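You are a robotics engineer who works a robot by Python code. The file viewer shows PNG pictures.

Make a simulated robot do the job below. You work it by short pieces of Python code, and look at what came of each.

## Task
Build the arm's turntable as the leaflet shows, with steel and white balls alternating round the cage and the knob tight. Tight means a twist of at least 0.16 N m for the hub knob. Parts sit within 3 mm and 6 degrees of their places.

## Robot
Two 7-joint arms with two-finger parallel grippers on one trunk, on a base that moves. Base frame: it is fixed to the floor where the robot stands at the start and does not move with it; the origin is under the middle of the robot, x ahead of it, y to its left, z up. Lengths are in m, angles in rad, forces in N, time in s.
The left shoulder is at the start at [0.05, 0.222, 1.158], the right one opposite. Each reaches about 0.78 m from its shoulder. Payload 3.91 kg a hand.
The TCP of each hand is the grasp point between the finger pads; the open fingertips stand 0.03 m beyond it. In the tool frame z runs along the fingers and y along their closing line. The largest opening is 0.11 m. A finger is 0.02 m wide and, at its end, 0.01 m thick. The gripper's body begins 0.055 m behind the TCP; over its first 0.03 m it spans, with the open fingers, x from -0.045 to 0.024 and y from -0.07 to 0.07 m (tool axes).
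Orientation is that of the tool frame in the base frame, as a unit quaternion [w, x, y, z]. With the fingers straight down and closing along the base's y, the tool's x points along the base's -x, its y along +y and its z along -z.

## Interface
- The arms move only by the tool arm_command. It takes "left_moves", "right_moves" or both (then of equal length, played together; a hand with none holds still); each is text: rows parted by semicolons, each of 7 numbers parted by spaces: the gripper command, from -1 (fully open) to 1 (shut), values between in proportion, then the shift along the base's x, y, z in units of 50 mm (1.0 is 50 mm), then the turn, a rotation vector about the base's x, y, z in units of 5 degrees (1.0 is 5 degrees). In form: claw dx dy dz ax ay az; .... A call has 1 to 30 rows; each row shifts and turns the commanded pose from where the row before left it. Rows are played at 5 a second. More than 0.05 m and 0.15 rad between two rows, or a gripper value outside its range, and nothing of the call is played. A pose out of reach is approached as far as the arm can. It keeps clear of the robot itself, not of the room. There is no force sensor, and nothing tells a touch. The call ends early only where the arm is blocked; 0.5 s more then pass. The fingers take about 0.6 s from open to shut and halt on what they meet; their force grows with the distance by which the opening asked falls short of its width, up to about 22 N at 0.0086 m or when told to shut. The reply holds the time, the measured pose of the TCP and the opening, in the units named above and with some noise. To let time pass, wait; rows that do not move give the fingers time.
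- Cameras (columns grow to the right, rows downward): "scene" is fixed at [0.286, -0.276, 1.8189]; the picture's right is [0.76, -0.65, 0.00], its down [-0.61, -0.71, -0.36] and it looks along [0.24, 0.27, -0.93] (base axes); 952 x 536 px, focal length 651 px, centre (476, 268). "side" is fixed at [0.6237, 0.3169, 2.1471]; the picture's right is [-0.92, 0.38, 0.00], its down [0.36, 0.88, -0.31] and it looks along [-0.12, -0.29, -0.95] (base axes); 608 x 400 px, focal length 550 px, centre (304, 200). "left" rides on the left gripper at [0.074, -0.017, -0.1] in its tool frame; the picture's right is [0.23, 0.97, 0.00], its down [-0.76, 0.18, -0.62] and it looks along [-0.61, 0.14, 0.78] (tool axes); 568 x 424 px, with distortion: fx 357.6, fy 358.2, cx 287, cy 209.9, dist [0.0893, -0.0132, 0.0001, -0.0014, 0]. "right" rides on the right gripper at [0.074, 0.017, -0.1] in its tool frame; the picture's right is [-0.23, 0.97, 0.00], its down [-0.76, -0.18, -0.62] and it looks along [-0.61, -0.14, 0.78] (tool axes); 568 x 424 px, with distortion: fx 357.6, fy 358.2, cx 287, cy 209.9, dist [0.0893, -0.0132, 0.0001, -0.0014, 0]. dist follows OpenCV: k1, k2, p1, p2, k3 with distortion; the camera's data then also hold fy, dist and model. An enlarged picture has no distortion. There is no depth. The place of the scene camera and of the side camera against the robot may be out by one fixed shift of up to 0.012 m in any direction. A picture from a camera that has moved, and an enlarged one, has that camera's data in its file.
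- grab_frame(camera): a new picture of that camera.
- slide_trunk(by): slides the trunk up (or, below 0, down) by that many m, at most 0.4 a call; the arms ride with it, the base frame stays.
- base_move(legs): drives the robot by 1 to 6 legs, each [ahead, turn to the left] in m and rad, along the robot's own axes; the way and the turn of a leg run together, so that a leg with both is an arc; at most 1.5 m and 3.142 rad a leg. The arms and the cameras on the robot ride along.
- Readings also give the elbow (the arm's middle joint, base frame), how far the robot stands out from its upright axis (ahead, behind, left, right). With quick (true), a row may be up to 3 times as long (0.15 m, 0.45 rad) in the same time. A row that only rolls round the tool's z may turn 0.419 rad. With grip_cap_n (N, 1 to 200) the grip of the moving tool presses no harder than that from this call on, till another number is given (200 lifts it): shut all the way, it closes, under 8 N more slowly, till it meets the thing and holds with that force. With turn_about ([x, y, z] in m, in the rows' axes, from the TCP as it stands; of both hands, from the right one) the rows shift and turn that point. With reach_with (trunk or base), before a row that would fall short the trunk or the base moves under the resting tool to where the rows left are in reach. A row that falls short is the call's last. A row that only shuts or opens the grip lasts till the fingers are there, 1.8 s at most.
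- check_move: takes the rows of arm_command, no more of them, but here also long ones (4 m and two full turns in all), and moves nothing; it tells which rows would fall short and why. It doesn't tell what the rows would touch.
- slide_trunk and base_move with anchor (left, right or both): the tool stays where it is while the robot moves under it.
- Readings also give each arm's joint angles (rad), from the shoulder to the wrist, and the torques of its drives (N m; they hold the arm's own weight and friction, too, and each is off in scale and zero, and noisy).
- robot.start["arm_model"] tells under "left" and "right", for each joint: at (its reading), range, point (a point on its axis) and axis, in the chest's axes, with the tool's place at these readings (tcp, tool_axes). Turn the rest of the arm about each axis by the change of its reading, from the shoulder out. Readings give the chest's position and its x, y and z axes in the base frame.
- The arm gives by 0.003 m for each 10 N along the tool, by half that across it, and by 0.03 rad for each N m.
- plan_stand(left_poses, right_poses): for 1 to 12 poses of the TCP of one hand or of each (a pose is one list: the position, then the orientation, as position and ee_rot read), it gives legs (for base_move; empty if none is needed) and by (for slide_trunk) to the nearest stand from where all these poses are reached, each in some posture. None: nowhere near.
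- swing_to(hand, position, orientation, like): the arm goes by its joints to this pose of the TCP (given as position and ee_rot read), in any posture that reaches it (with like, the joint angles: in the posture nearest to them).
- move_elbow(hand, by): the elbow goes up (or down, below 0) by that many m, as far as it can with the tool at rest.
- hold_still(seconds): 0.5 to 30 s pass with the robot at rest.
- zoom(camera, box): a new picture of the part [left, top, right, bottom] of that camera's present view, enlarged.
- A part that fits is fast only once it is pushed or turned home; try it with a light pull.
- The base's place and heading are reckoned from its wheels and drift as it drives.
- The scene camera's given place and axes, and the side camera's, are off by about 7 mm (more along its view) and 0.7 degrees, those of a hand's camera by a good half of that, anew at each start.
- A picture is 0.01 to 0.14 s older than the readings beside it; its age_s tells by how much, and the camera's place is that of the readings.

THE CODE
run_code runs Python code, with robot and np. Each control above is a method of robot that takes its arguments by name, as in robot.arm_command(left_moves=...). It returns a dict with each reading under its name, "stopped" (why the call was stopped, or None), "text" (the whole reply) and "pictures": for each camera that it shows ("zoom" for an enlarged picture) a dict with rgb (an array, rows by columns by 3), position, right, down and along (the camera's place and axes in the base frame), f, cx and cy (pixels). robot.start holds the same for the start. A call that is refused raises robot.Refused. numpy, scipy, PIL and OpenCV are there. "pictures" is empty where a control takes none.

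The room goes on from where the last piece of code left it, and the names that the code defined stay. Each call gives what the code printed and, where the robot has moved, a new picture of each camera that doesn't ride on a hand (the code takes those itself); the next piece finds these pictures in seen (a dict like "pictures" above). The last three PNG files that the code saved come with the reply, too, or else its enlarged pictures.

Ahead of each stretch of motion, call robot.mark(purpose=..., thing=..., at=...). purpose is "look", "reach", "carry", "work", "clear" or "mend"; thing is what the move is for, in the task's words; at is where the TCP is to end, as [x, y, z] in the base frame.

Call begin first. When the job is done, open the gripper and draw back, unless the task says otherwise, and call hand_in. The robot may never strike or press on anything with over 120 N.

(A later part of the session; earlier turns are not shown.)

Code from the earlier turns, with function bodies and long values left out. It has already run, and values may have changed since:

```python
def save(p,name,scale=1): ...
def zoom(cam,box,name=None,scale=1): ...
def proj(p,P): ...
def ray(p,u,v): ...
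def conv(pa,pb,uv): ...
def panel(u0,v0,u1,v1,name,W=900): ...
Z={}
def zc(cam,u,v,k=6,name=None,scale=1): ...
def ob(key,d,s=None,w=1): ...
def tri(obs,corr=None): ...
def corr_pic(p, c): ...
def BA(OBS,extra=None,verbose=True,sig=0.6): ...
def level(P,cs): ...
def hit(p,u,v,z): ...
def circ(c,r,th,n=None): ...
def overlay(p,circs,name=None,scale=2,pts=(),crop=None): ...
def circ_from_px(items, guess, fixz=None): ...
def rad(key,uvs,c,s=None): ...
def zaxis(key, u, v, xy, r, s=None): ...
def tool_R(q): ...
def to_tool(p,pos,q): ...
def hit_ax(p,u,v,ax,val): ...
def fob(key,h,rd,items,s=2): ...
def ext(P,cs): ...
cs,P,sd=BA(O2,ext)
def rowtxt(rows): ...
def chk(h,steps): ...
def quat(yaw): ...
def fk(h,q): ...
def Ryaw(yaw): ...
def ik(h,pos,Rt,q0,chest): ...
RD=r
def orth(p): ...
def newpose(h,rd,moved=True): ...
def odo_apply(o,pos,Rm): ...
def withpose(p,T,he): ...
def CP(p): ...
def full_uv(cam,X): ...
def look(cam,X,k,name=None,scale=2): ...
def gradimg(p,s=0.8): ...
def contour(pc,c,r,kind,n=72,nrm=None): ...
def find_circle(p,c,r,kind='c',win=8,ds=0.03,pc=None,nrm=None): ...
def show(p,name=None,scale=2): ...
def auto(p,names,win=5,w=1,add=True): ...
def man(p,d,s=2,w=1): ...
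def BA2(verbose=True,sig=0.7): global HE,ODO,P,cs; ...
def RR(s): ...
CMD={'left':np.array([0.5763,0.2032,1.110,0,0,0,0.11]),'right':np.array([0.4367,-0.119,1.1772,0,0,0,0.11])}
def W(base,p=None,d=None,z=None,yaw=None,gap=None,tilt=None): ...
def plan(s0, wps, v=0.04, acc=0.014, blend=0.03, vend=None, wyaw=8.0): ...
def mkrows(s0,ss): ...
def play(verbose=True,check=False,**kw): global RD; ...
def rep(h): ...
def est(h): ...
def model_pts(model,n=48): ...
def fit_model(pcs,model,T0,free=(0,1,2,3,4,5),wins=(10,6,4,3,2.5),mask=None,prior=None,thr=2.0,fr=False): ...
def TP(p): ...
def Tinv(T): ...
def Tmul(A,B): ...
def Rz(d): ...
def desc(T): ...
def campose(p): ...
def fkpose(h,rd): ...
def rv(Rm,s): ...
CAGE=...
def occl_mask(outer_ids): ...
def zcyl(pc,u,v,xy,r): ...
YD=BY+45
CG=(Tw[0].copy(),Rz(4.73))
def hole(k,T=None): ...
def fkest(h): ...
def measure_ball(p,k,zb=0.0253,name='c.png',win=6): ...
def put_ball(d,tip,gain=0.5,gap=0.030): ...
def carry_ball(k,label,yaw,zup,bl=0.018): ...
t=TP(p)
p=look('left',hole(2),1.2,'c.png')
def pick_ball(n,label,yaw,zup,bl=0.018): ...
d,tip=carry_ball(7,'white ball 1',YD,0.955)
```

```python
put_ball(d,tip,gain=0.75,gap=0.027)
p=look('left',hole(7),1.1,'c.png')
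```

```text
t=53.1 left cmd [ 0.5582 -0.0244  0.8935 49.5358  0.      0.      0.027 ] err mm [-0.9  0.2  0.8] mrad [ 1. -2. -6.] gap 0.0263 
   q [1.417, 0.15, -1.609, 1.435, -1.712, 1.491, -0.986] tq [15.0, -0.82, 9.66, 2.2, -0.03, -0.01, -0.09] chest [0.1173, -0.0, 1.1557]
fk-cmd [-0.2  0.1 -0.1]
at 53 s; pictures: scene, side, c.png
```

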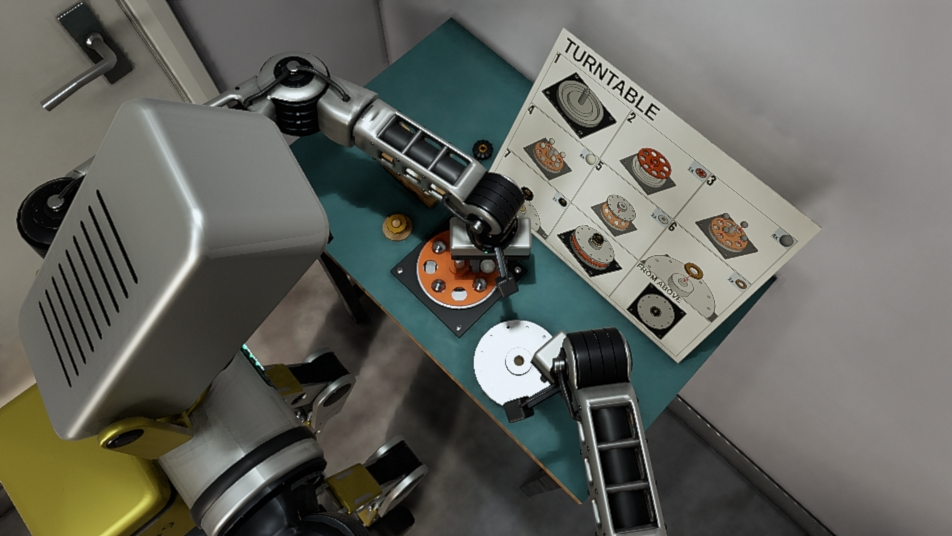

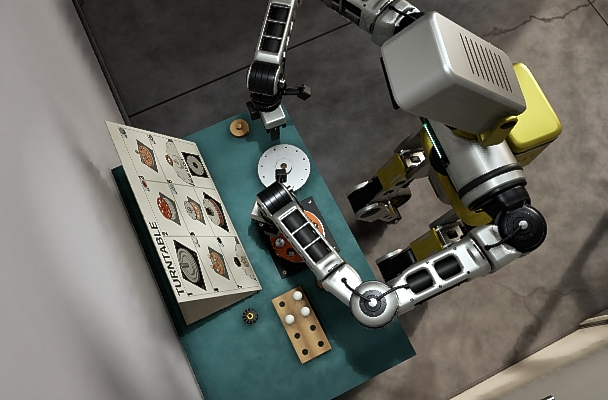

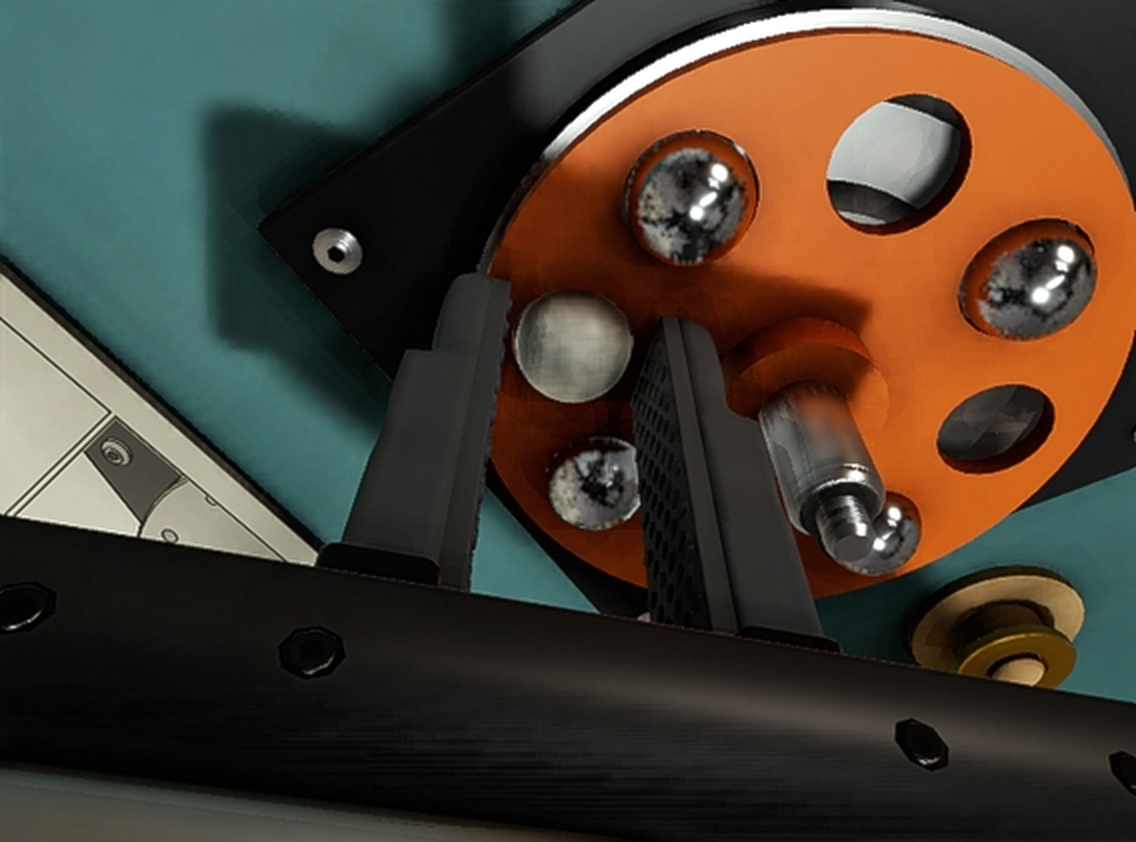

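```python
pick_ball('w11','white ball 2',YD,0.955)
d,tip=carry_ball(3,'white ball 2',YD,0.945)
```

```text
t=56.7 left cmd [ 0.6132  0.1858  0.8846 49.5358  0.      0.      0.013 ] err mm [0.1 1.7 0.9] mrad [-2. -1. -4.] gap 0.0204 
   q [1.396, 0.663, -1.587, 1.503, -1.7, 1.436, -1.429] tq [14.66, 0.18, 8.96, 1.68, -0.12, -0.06, -0.09] chest [0.1169, -0.0021, 1.1587]
t=59.1 left cmd [ 0.4905  0.0351  0.904  49.5358  0.      0.      0.013 ] err mm [-0.1 -0.6 -0.3] mrad [-2. -1. -4.] gap 0.0204 
   q [1.41, 0.401, -1.616, 1.874, -1.745, 1.51, -0.798] tq [12.59, -0.48, 8.47, 2.66, -0.17, -0.14, -0.04] chest [0.1164, 0.0012, 1.1585]
cage(fk frame) pos [523.64   7.06 860.41] tilt(deg) [0. 0.] yaw 4.74 201 0.28 | ball in tool [ 1.3 -0.  25.3] | hole-ball [  0.2   1.5 -16.6] | fk-cmd [-0.7  0.5 -1.7] tip above cage 11.9
at 59 s; pictures: scene, side, c.png
```

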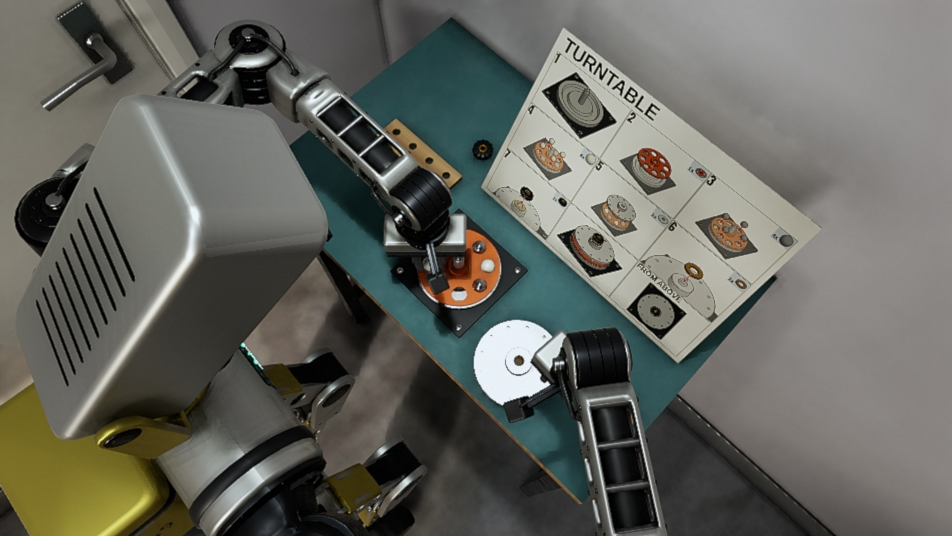

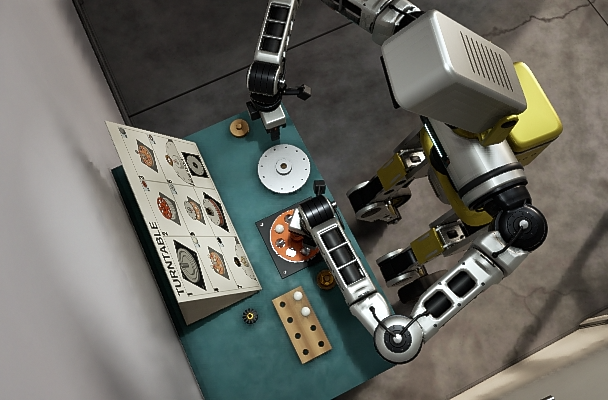

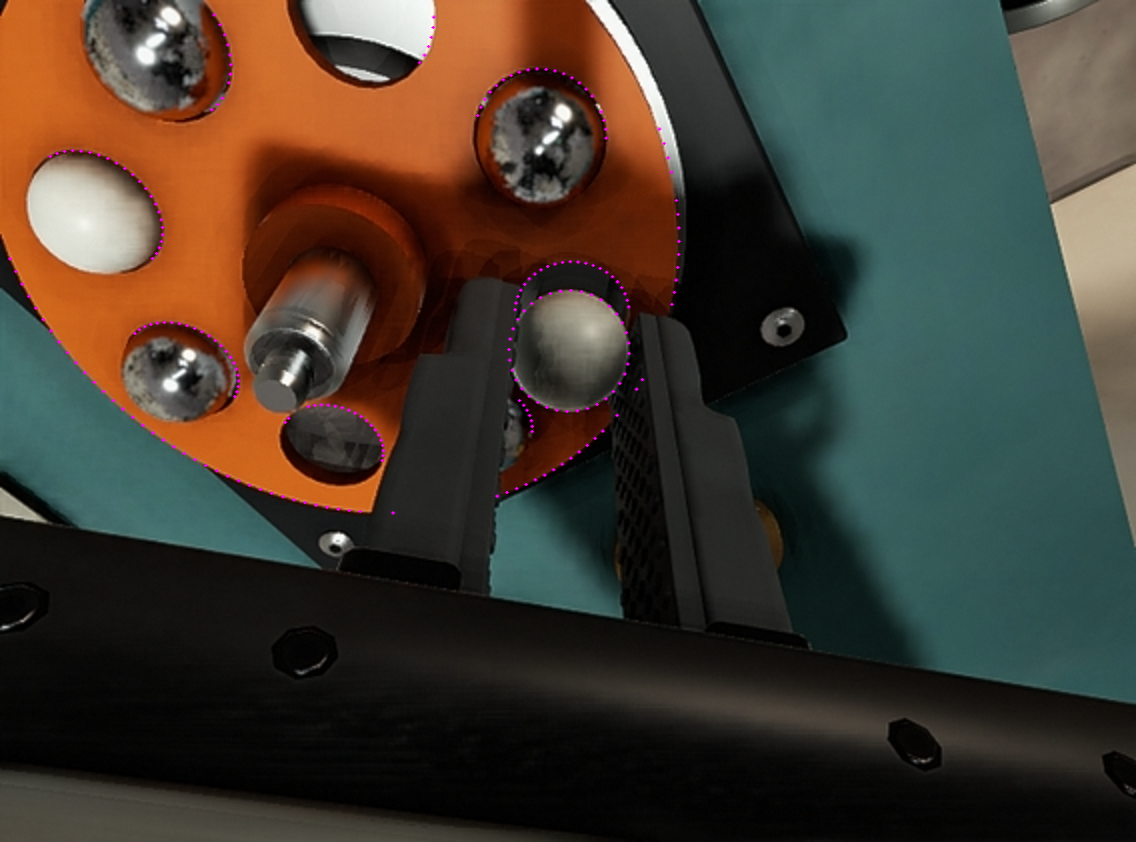

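```python
put_ball(d,tip,gain=0.6,gap=0.027)
p=look('left',hole(3),1.1,'c.png')
```

```text
t=60.1 left cmd [ 0.4906  0.036   0.8936 49.5358  0.      0.      0.027 ] err mm [ 0.6 -0.1  0.6] mrad [ 1. -2. -4.] gap 0.0264 
   q [1.395, 0.403, -1.63, 1.866, -1.766, 1.494, -0.803] tq [13.56, -1.37, 9.12, 2.22, -0.02, -0.01, -0.17] chest [0.1165, 0.0012, 1.1585]
fk-cmd [ 0.5  1.  -0.7]
at 60 s; pictures: scene, side, c.png
```

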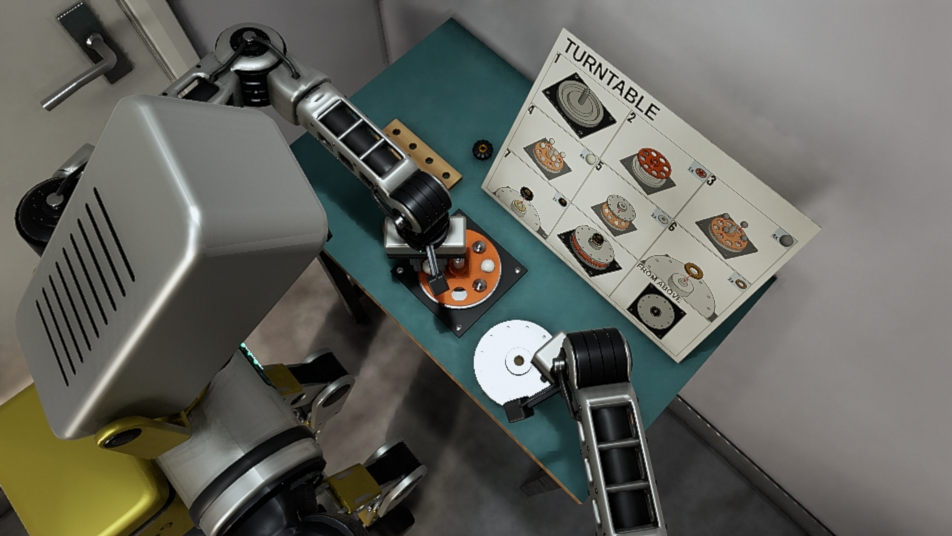

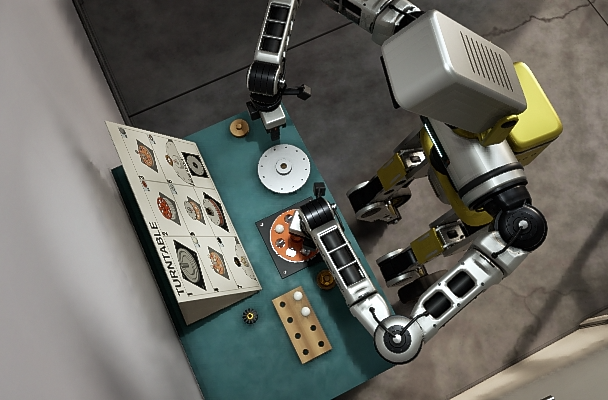

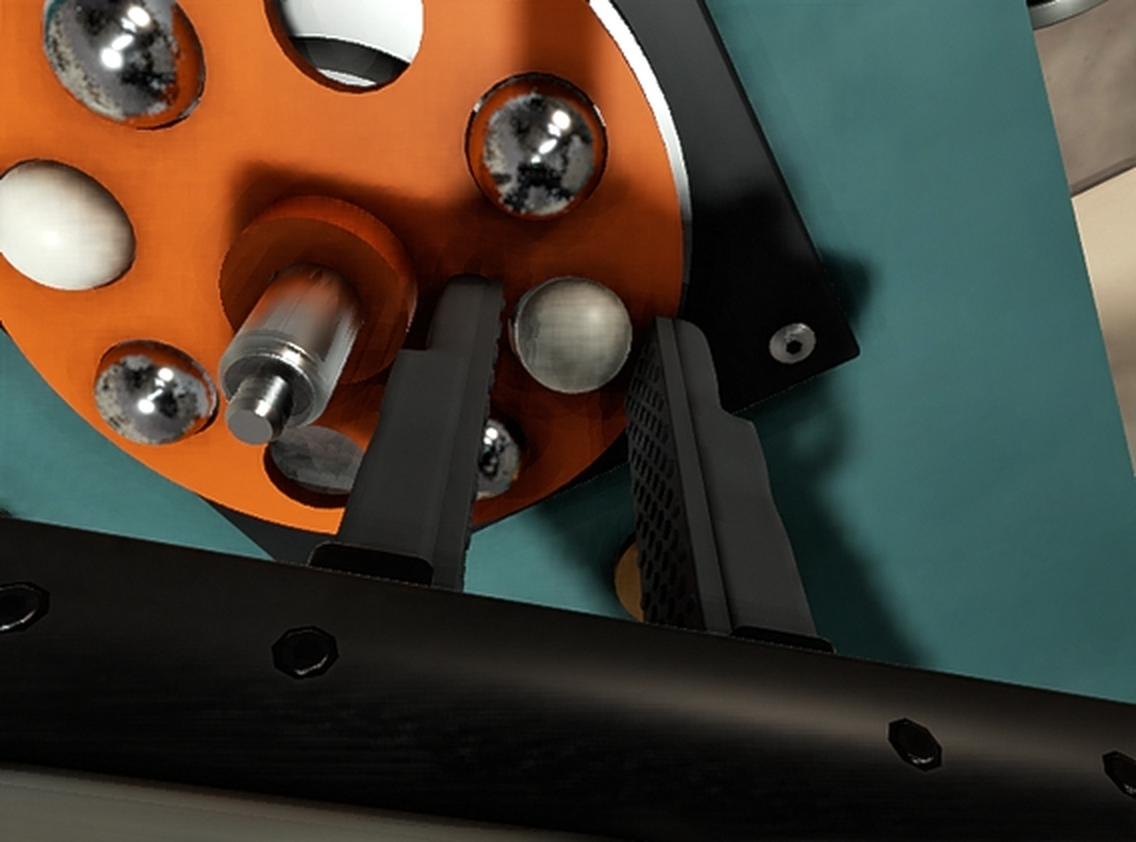

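```python
pick_ball('w00','white ball 3',YD-88,0.947)
d,tip=carry_ball(5,'white ball 3',YD-88,0.96)
```

```text
Traceback (most recent call last):
  File "code47", line 2, in <module>
    pick_ball('w00','white ball 3',YD-88,0.947)
    ~~~~~~~~~^^^^^^^^^^^^^^^^^^^^^^^^^^^^^^^^^^
  File "code43", line 7, in pick_ball
    play(left=ss+[W(g,gap=0.013)])
    ~~~~^^^^^^^^^^^^^^^^^^^^^^^^^^
  File "code21", line 51, in play
    r=robot.arm_command(**{h+'_moves':rowtxt(mkrows(CMD[h],seq[h][i:i+30])) for h in hs},**kw)
Refused: row 5 steps farther than a row can; nothing moved
at 60 s; pictures: scene, side
```

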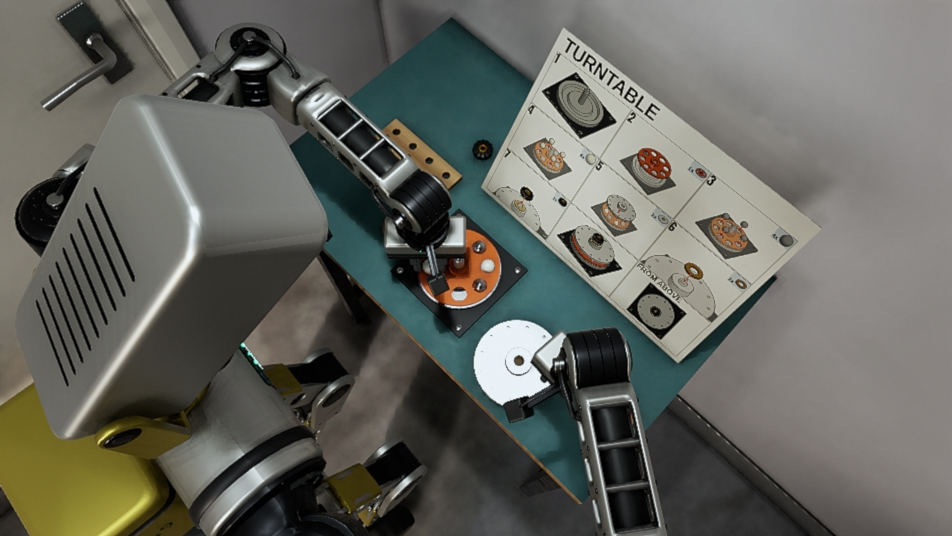

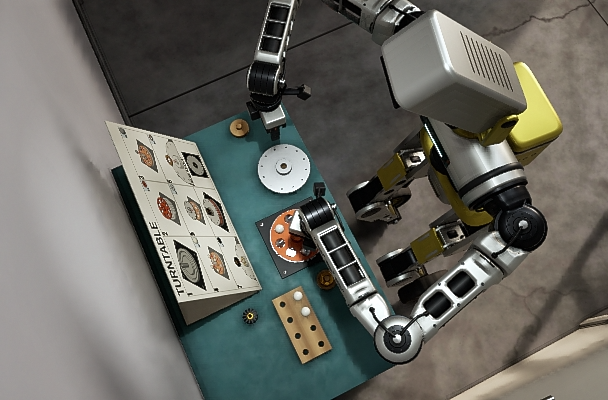

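```python
d_=list(plan.__defaults__); d_[-1]=7.5; plan.__defaults__=tuple(d_); print(plan.__defaults__)
pick_ball('w00','white ball 3',YD-88,0.947)
d,tip=carry_ball(5,'white ball 3',YD-88,0.96)
```

```text
(0.04, 0.014, 0.03, None, 7.5)
t=64.5 left cmd [  0.5766   0.1428   0.8846 -38.4642   0.       0.       0.013 ] err mm [-1.   0.1  2.3] mrad [2. 6. 1.] gap 0.0204 
   q [1.405, 0.627, -1.62, 1.658, -1.716, 1.44, -2.766] tq [14.1, 0.5, 9.26, 2.02, -0.02, -0.03, -0.12] chest [0.1165, 0.0012, 1.1585]
t=67.0 left cmd [  0.4957  -0.0283   0.904  -38.4642   0.       0.       0.013 ] err mm [-0.2 -0.1  0.2] mrad [ 2.  6. -1.] gap 0.0204 
   q [1.447, 0.187, -1.644, 1.693, -1.698, 1.492, -2.295] tq [13.45, -0.94, 9.07, 1.94, -0.11, -0.08, -0.2] chest [0.1158, 0.0002, 1.1591]
cage(fk frame) pos [523.19   5.31 862.67] tilt(deg) [0. 0.] yaw 4.80 205 0.25 | ball in tool [-1.3 -0.  25.3] | hole-ball [ -0.6  -0.6 -17.5] | fk-cmd [-1.8  0.6  1.4] tip above cage 12.8
at 67 s; pictures: scene, side, c.png
```

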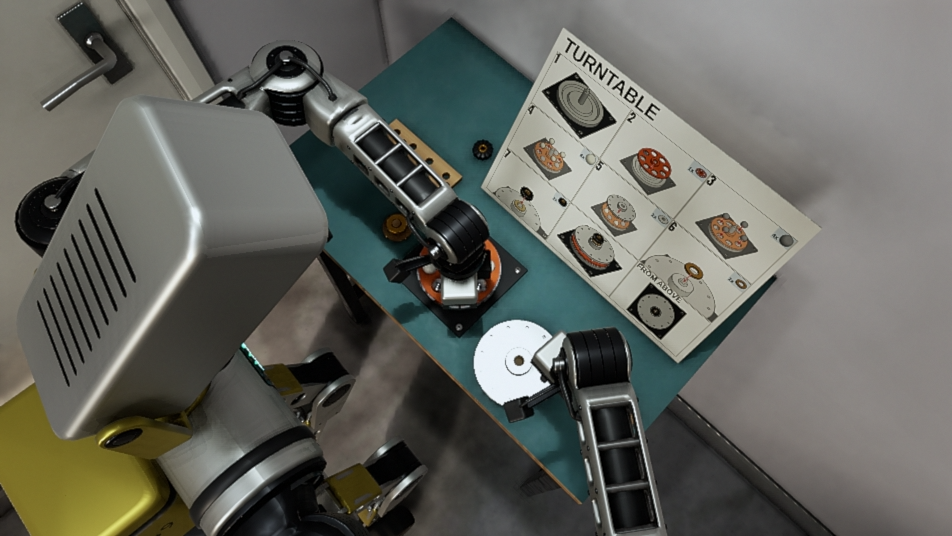

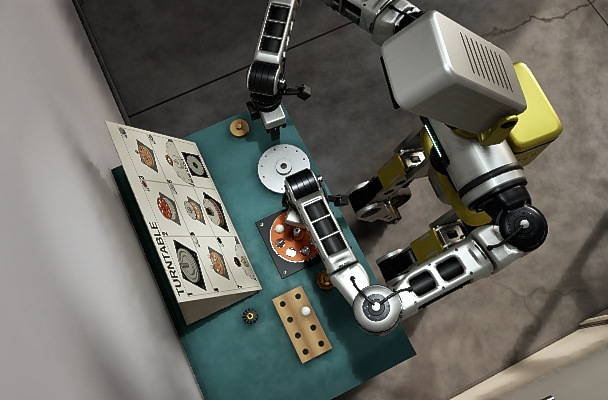

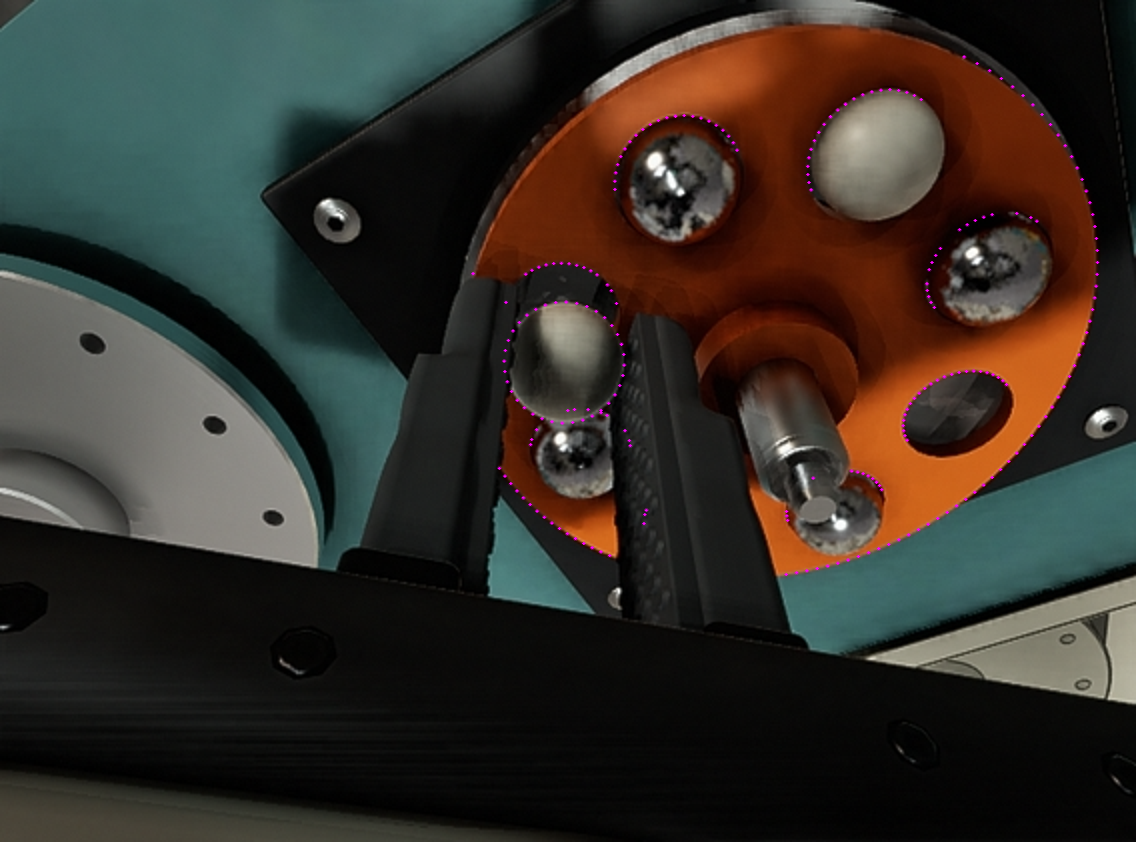

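```python
put_ball(d,tip,gain=0.7,gap=0.027)
p=look('left',hole(5),1.1,'c.png')
```

```text
t=67.9 left cmd [  0.4953  -0.0287   0.8927 -38.4642   0.       0.       0.027 ] err mm [1.1 0.4 1.3] mrad [-4. -1. -1.] gap 0.0265 
   q [1.428, 0.187, -1.662, 1.688, -1.726, 1.468, -2.297] tq [13.23, -0.4, 9.25, 2.16, 0.0, -0.07, -0.11] chest [0.1158, 0.0001, 1.1591]
fk-cmd [-0.7  0.8  0.8]
at 68 s; pictures: scene, side, c.png
```

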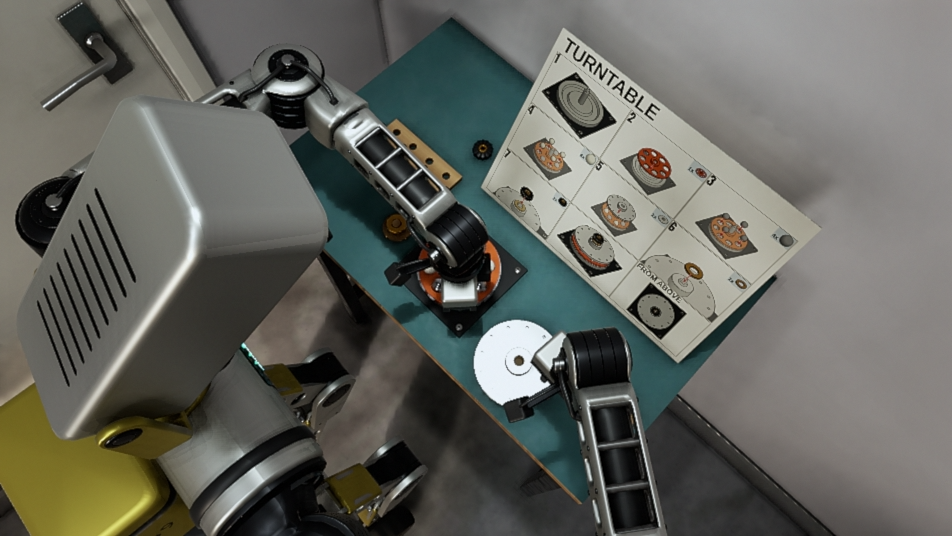

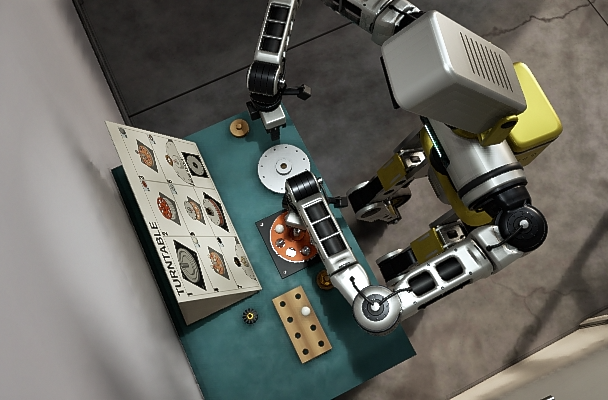

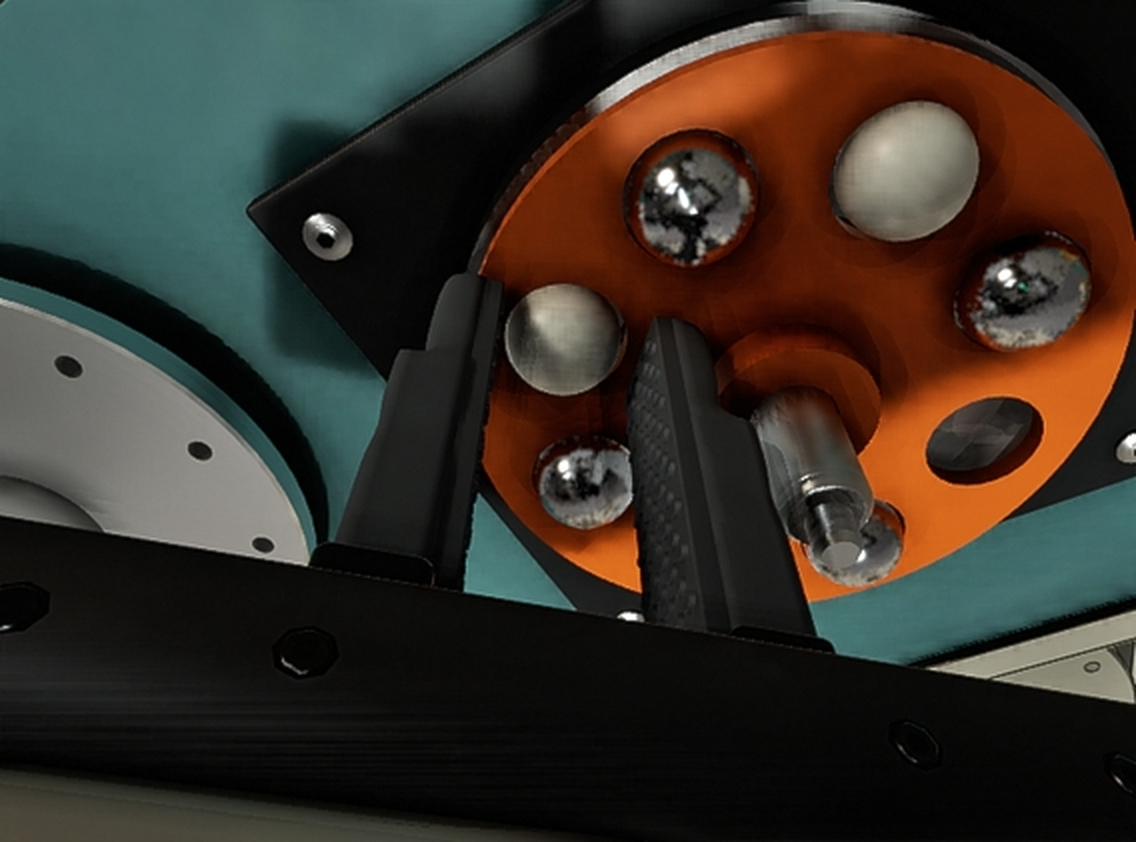

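```python
pick_ball('w01','white ball 4',YD-88,0.962,bl=0.016)
d,tip=carry_ball(1,'white ball 4',YD-88,0.935)
```

```text
t=71.5 left cmd [  0.5733   0.1826   0.8846 -38.4642   0.       0.       0.013 ] err mm [-0.   0.7  0.3] mrad [ 3.  3. -1.] gap 0.0205 
   q [1.4, 0.738, -1.613, 1.695, -1.716, 1.435, -2.841] tq [13.46, 0.55, 9.07, 1.67, -0.07, -0.02, -0.16] chest [0.1158, 0.0002, 1.159]
t=73.8 left cmd [  0.5539   0.0404   0.904  -38.4642   0.       0.       0.013 ] err mm [ 0.5 -1.8  0. ] mrad [ 3.  3. -1.] gap 0.0205 
   q [1.449, 0.356, -1.62, 1.614, -1.686, 1.489, -2.546] tq [15.19, -0.08, 9.3, 2.17, -0.09, 0.0, -0.08] chest [0.117, 0.0001, 1.1563]
cage(fk frame) pos [524.57   5.67 861.22] tilt(deg) [0. 0.] yaw 4.89 181 0.28 | ball in tool [-0.6  0.  25.3] | hole-ball [ -1.7   0.7 -16.9] | fk-cmd [ 1.  -0.8 -0.5] tip above cage 12.2
at 74 s; pictures: scene, side, c.png
```

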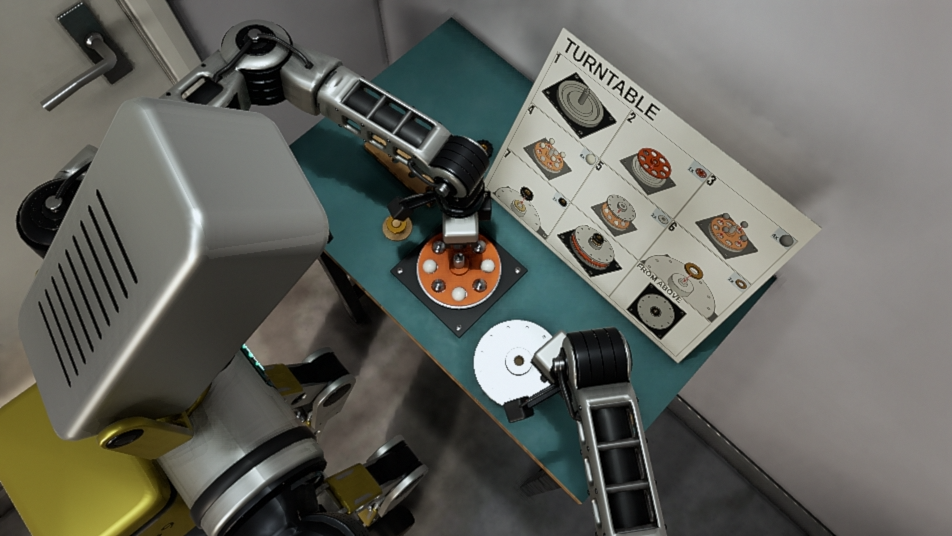

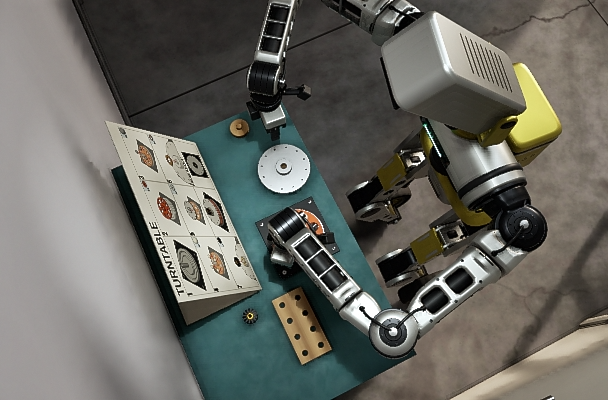

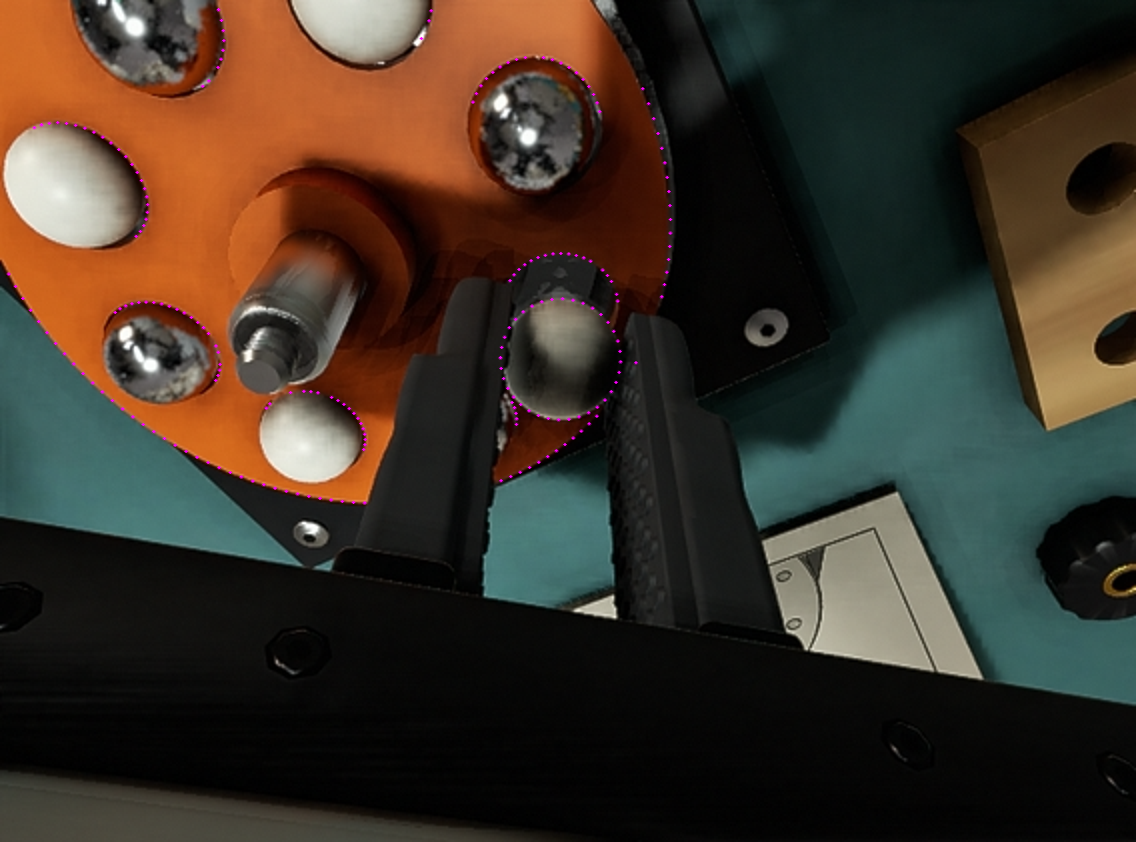

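```python
put_ball(d,tip,gain=0.65,gap=0.027)
p=look('left',hole(1),1.1,'c.png')
```

```text
t=74.8 left cmd [  0.5528   0.0408   0.8933 -38.4642   0.       0.       0.027 ] err mm [-0.2 -0.3  0.5] mrad [ 1.  4. -1.] gap 0.0265 
   q [1.431, 0.36, -1.632, 1.616, -1.703, 1.47, -2.545] tq [14.4, 0.02, 9.22, 1.89, -0.04, 0.02, -0.07] chest [0.1171, -0.0, 1.1563]
fk-cmd [ 0.6 -0.1 -0.5]
at 75 s; pictures: scene, side, c.png
```

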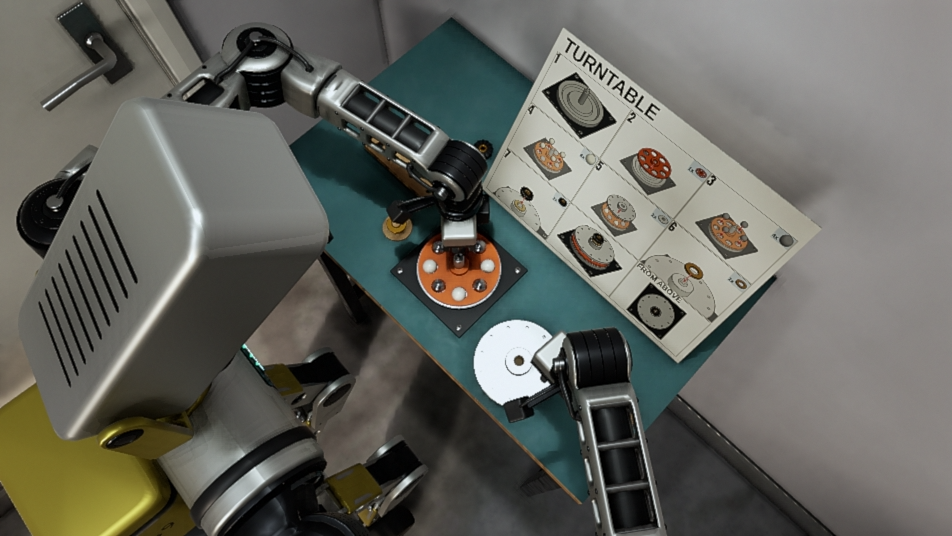

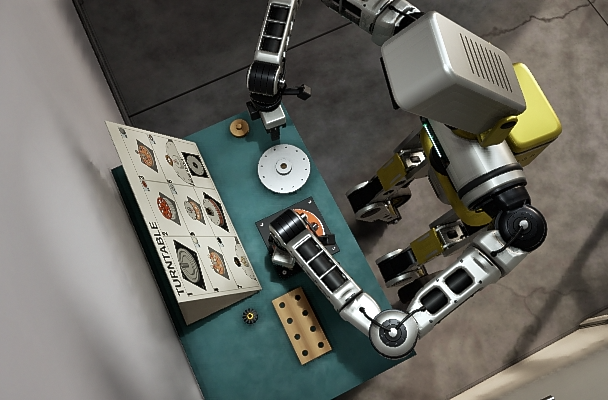

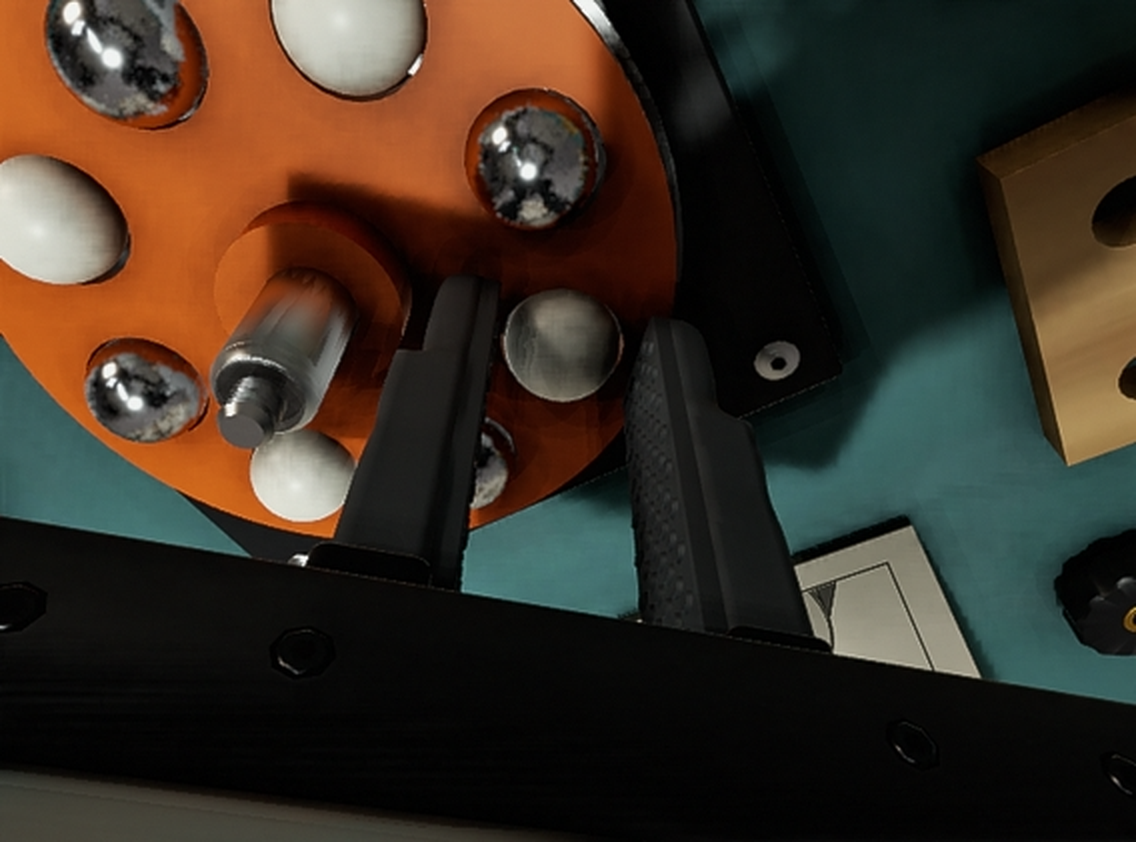

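```python
s0=CMD['left']; wait=W(s0,p=[0.498,0.20,0.95],yaw=20,gap=0.046)
robot.mark(purpose='clear',thing='white ball 4',at=[0.498,0.20,0.95])
play(left=plan(s0,[W(s0,z=0.95),wait],v=[0.03,0.04],blend=0.018))
a=look('side',np.r_[P['top'][:2],0.86],6); b=look('scene',np.r_[P['top'][:2],0.86],5.5)
pa,pb=CP(a),CP(b)
Tw,info=fit_model([pa,pb],CAGE[2:3],CG,free=(0,1,2),wins=(3,2),mask=occl_mask([0])); print('cage',desc(Tw),info['n'],info['med'])
for k in range(8):
    c=hole(k)+[0,0,0.001]; o=[]
    for pc in(pa,pb):
        uv,bb,s=find_circle(pc,c,0.011,'ball',win=4,ds=0,pc=pc); o.append((pc,'',uv[0],uv[1],1))
    X=tri(o); print(k,((X-hole(k))*1000).round(1),X[2].round(4))
show(pa,'a.png');show(pb,'b.png',1.5)
s0=CMD['right']; hov=W(s0,p=P['ph'][:2],z=0.925)
robot.mark(purpose='reach',thing='platter',at=[float(P['ph'][0]),float(P['ph'][1]),0.893])
play(right=plan(s0,[W(hov,z=0.955),hov],blend=0.03))
Z['r8']=look('right',P['ph']-[0.012,0,0.005],1.3)
pz=np.mean([P[f'p{i}'] for i in range(12)],0); PY=np.degrees(np.arctan2(*(P['p2']-P['p8'])[1::-1])); print(pz,PY,P['ph'],np.linalg.norm(P['p2']-P['p8'])/2)
overlay(CP(Z['r8']),[(P['ph'],0.008),(P['ph'],0.0195),(pz,0.0653)],'c.png',pts=[P[f'p{i}'] for i in range(12)])
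```

```text
t=78.0 left cmd [ 0.498  0.2    0.95  20.     0.     0.     0.046] err mm [ 0.1 -0.5  1.8] mrad [-4. -1. -1.] gap 0.0454 
   q [1.494, 0.948, -1.546, 2.072, -1.627, 1.555, -1.667] tq [10.84, 0.41, 8.62, 1.57, -0.04, 0.0, -0.16] chest [0.1164, -0.0004, 1.1603]
cage pos [524.91   6.22 861.15] tilt(deg) [0. 0.] yaw 4.73 182 0.33
0 [0.2 0.  0.9] 0.8614
1 [-0.2  0.2  0.9] 0.8615
2 [-0.6 -0.1  1.8] 0.8623
3 [-0.4  0.4  0.8] 0.8613
4 [-0.4  0.1  1.4] 0.862
5 [-0.7 -0.2  0.5] 0.8611
6 [0.1 0.1 1.1] 0.8616
7 [-0.2 -0.1  0.7] 0.8612
t=79.5 right cmd [ 0.4922 -0.167   0.925   0.      0.      0.      0.058 ] err mm [-0.8  0.8 -0.3] mrad [ 0.  2. -2.] gap 0.0571 
   q [1.489, 0.838, -1.635, 2.068, -1.679, 1.487, -1.902] tq [11.8, 0.67, 5.72, 0.96, -0.07, 0.07, 0.06] chest [0.1164, -0.0004, 1.1603]
[ 0.49217812 -0.16697513  0.86125778] 3.6886091130688783 [ 0.49217473 -0.1670113   0.87496601] 0.055853857148903514
at 80 s; pictures: scene, side, a.png, b.png, c.png
```

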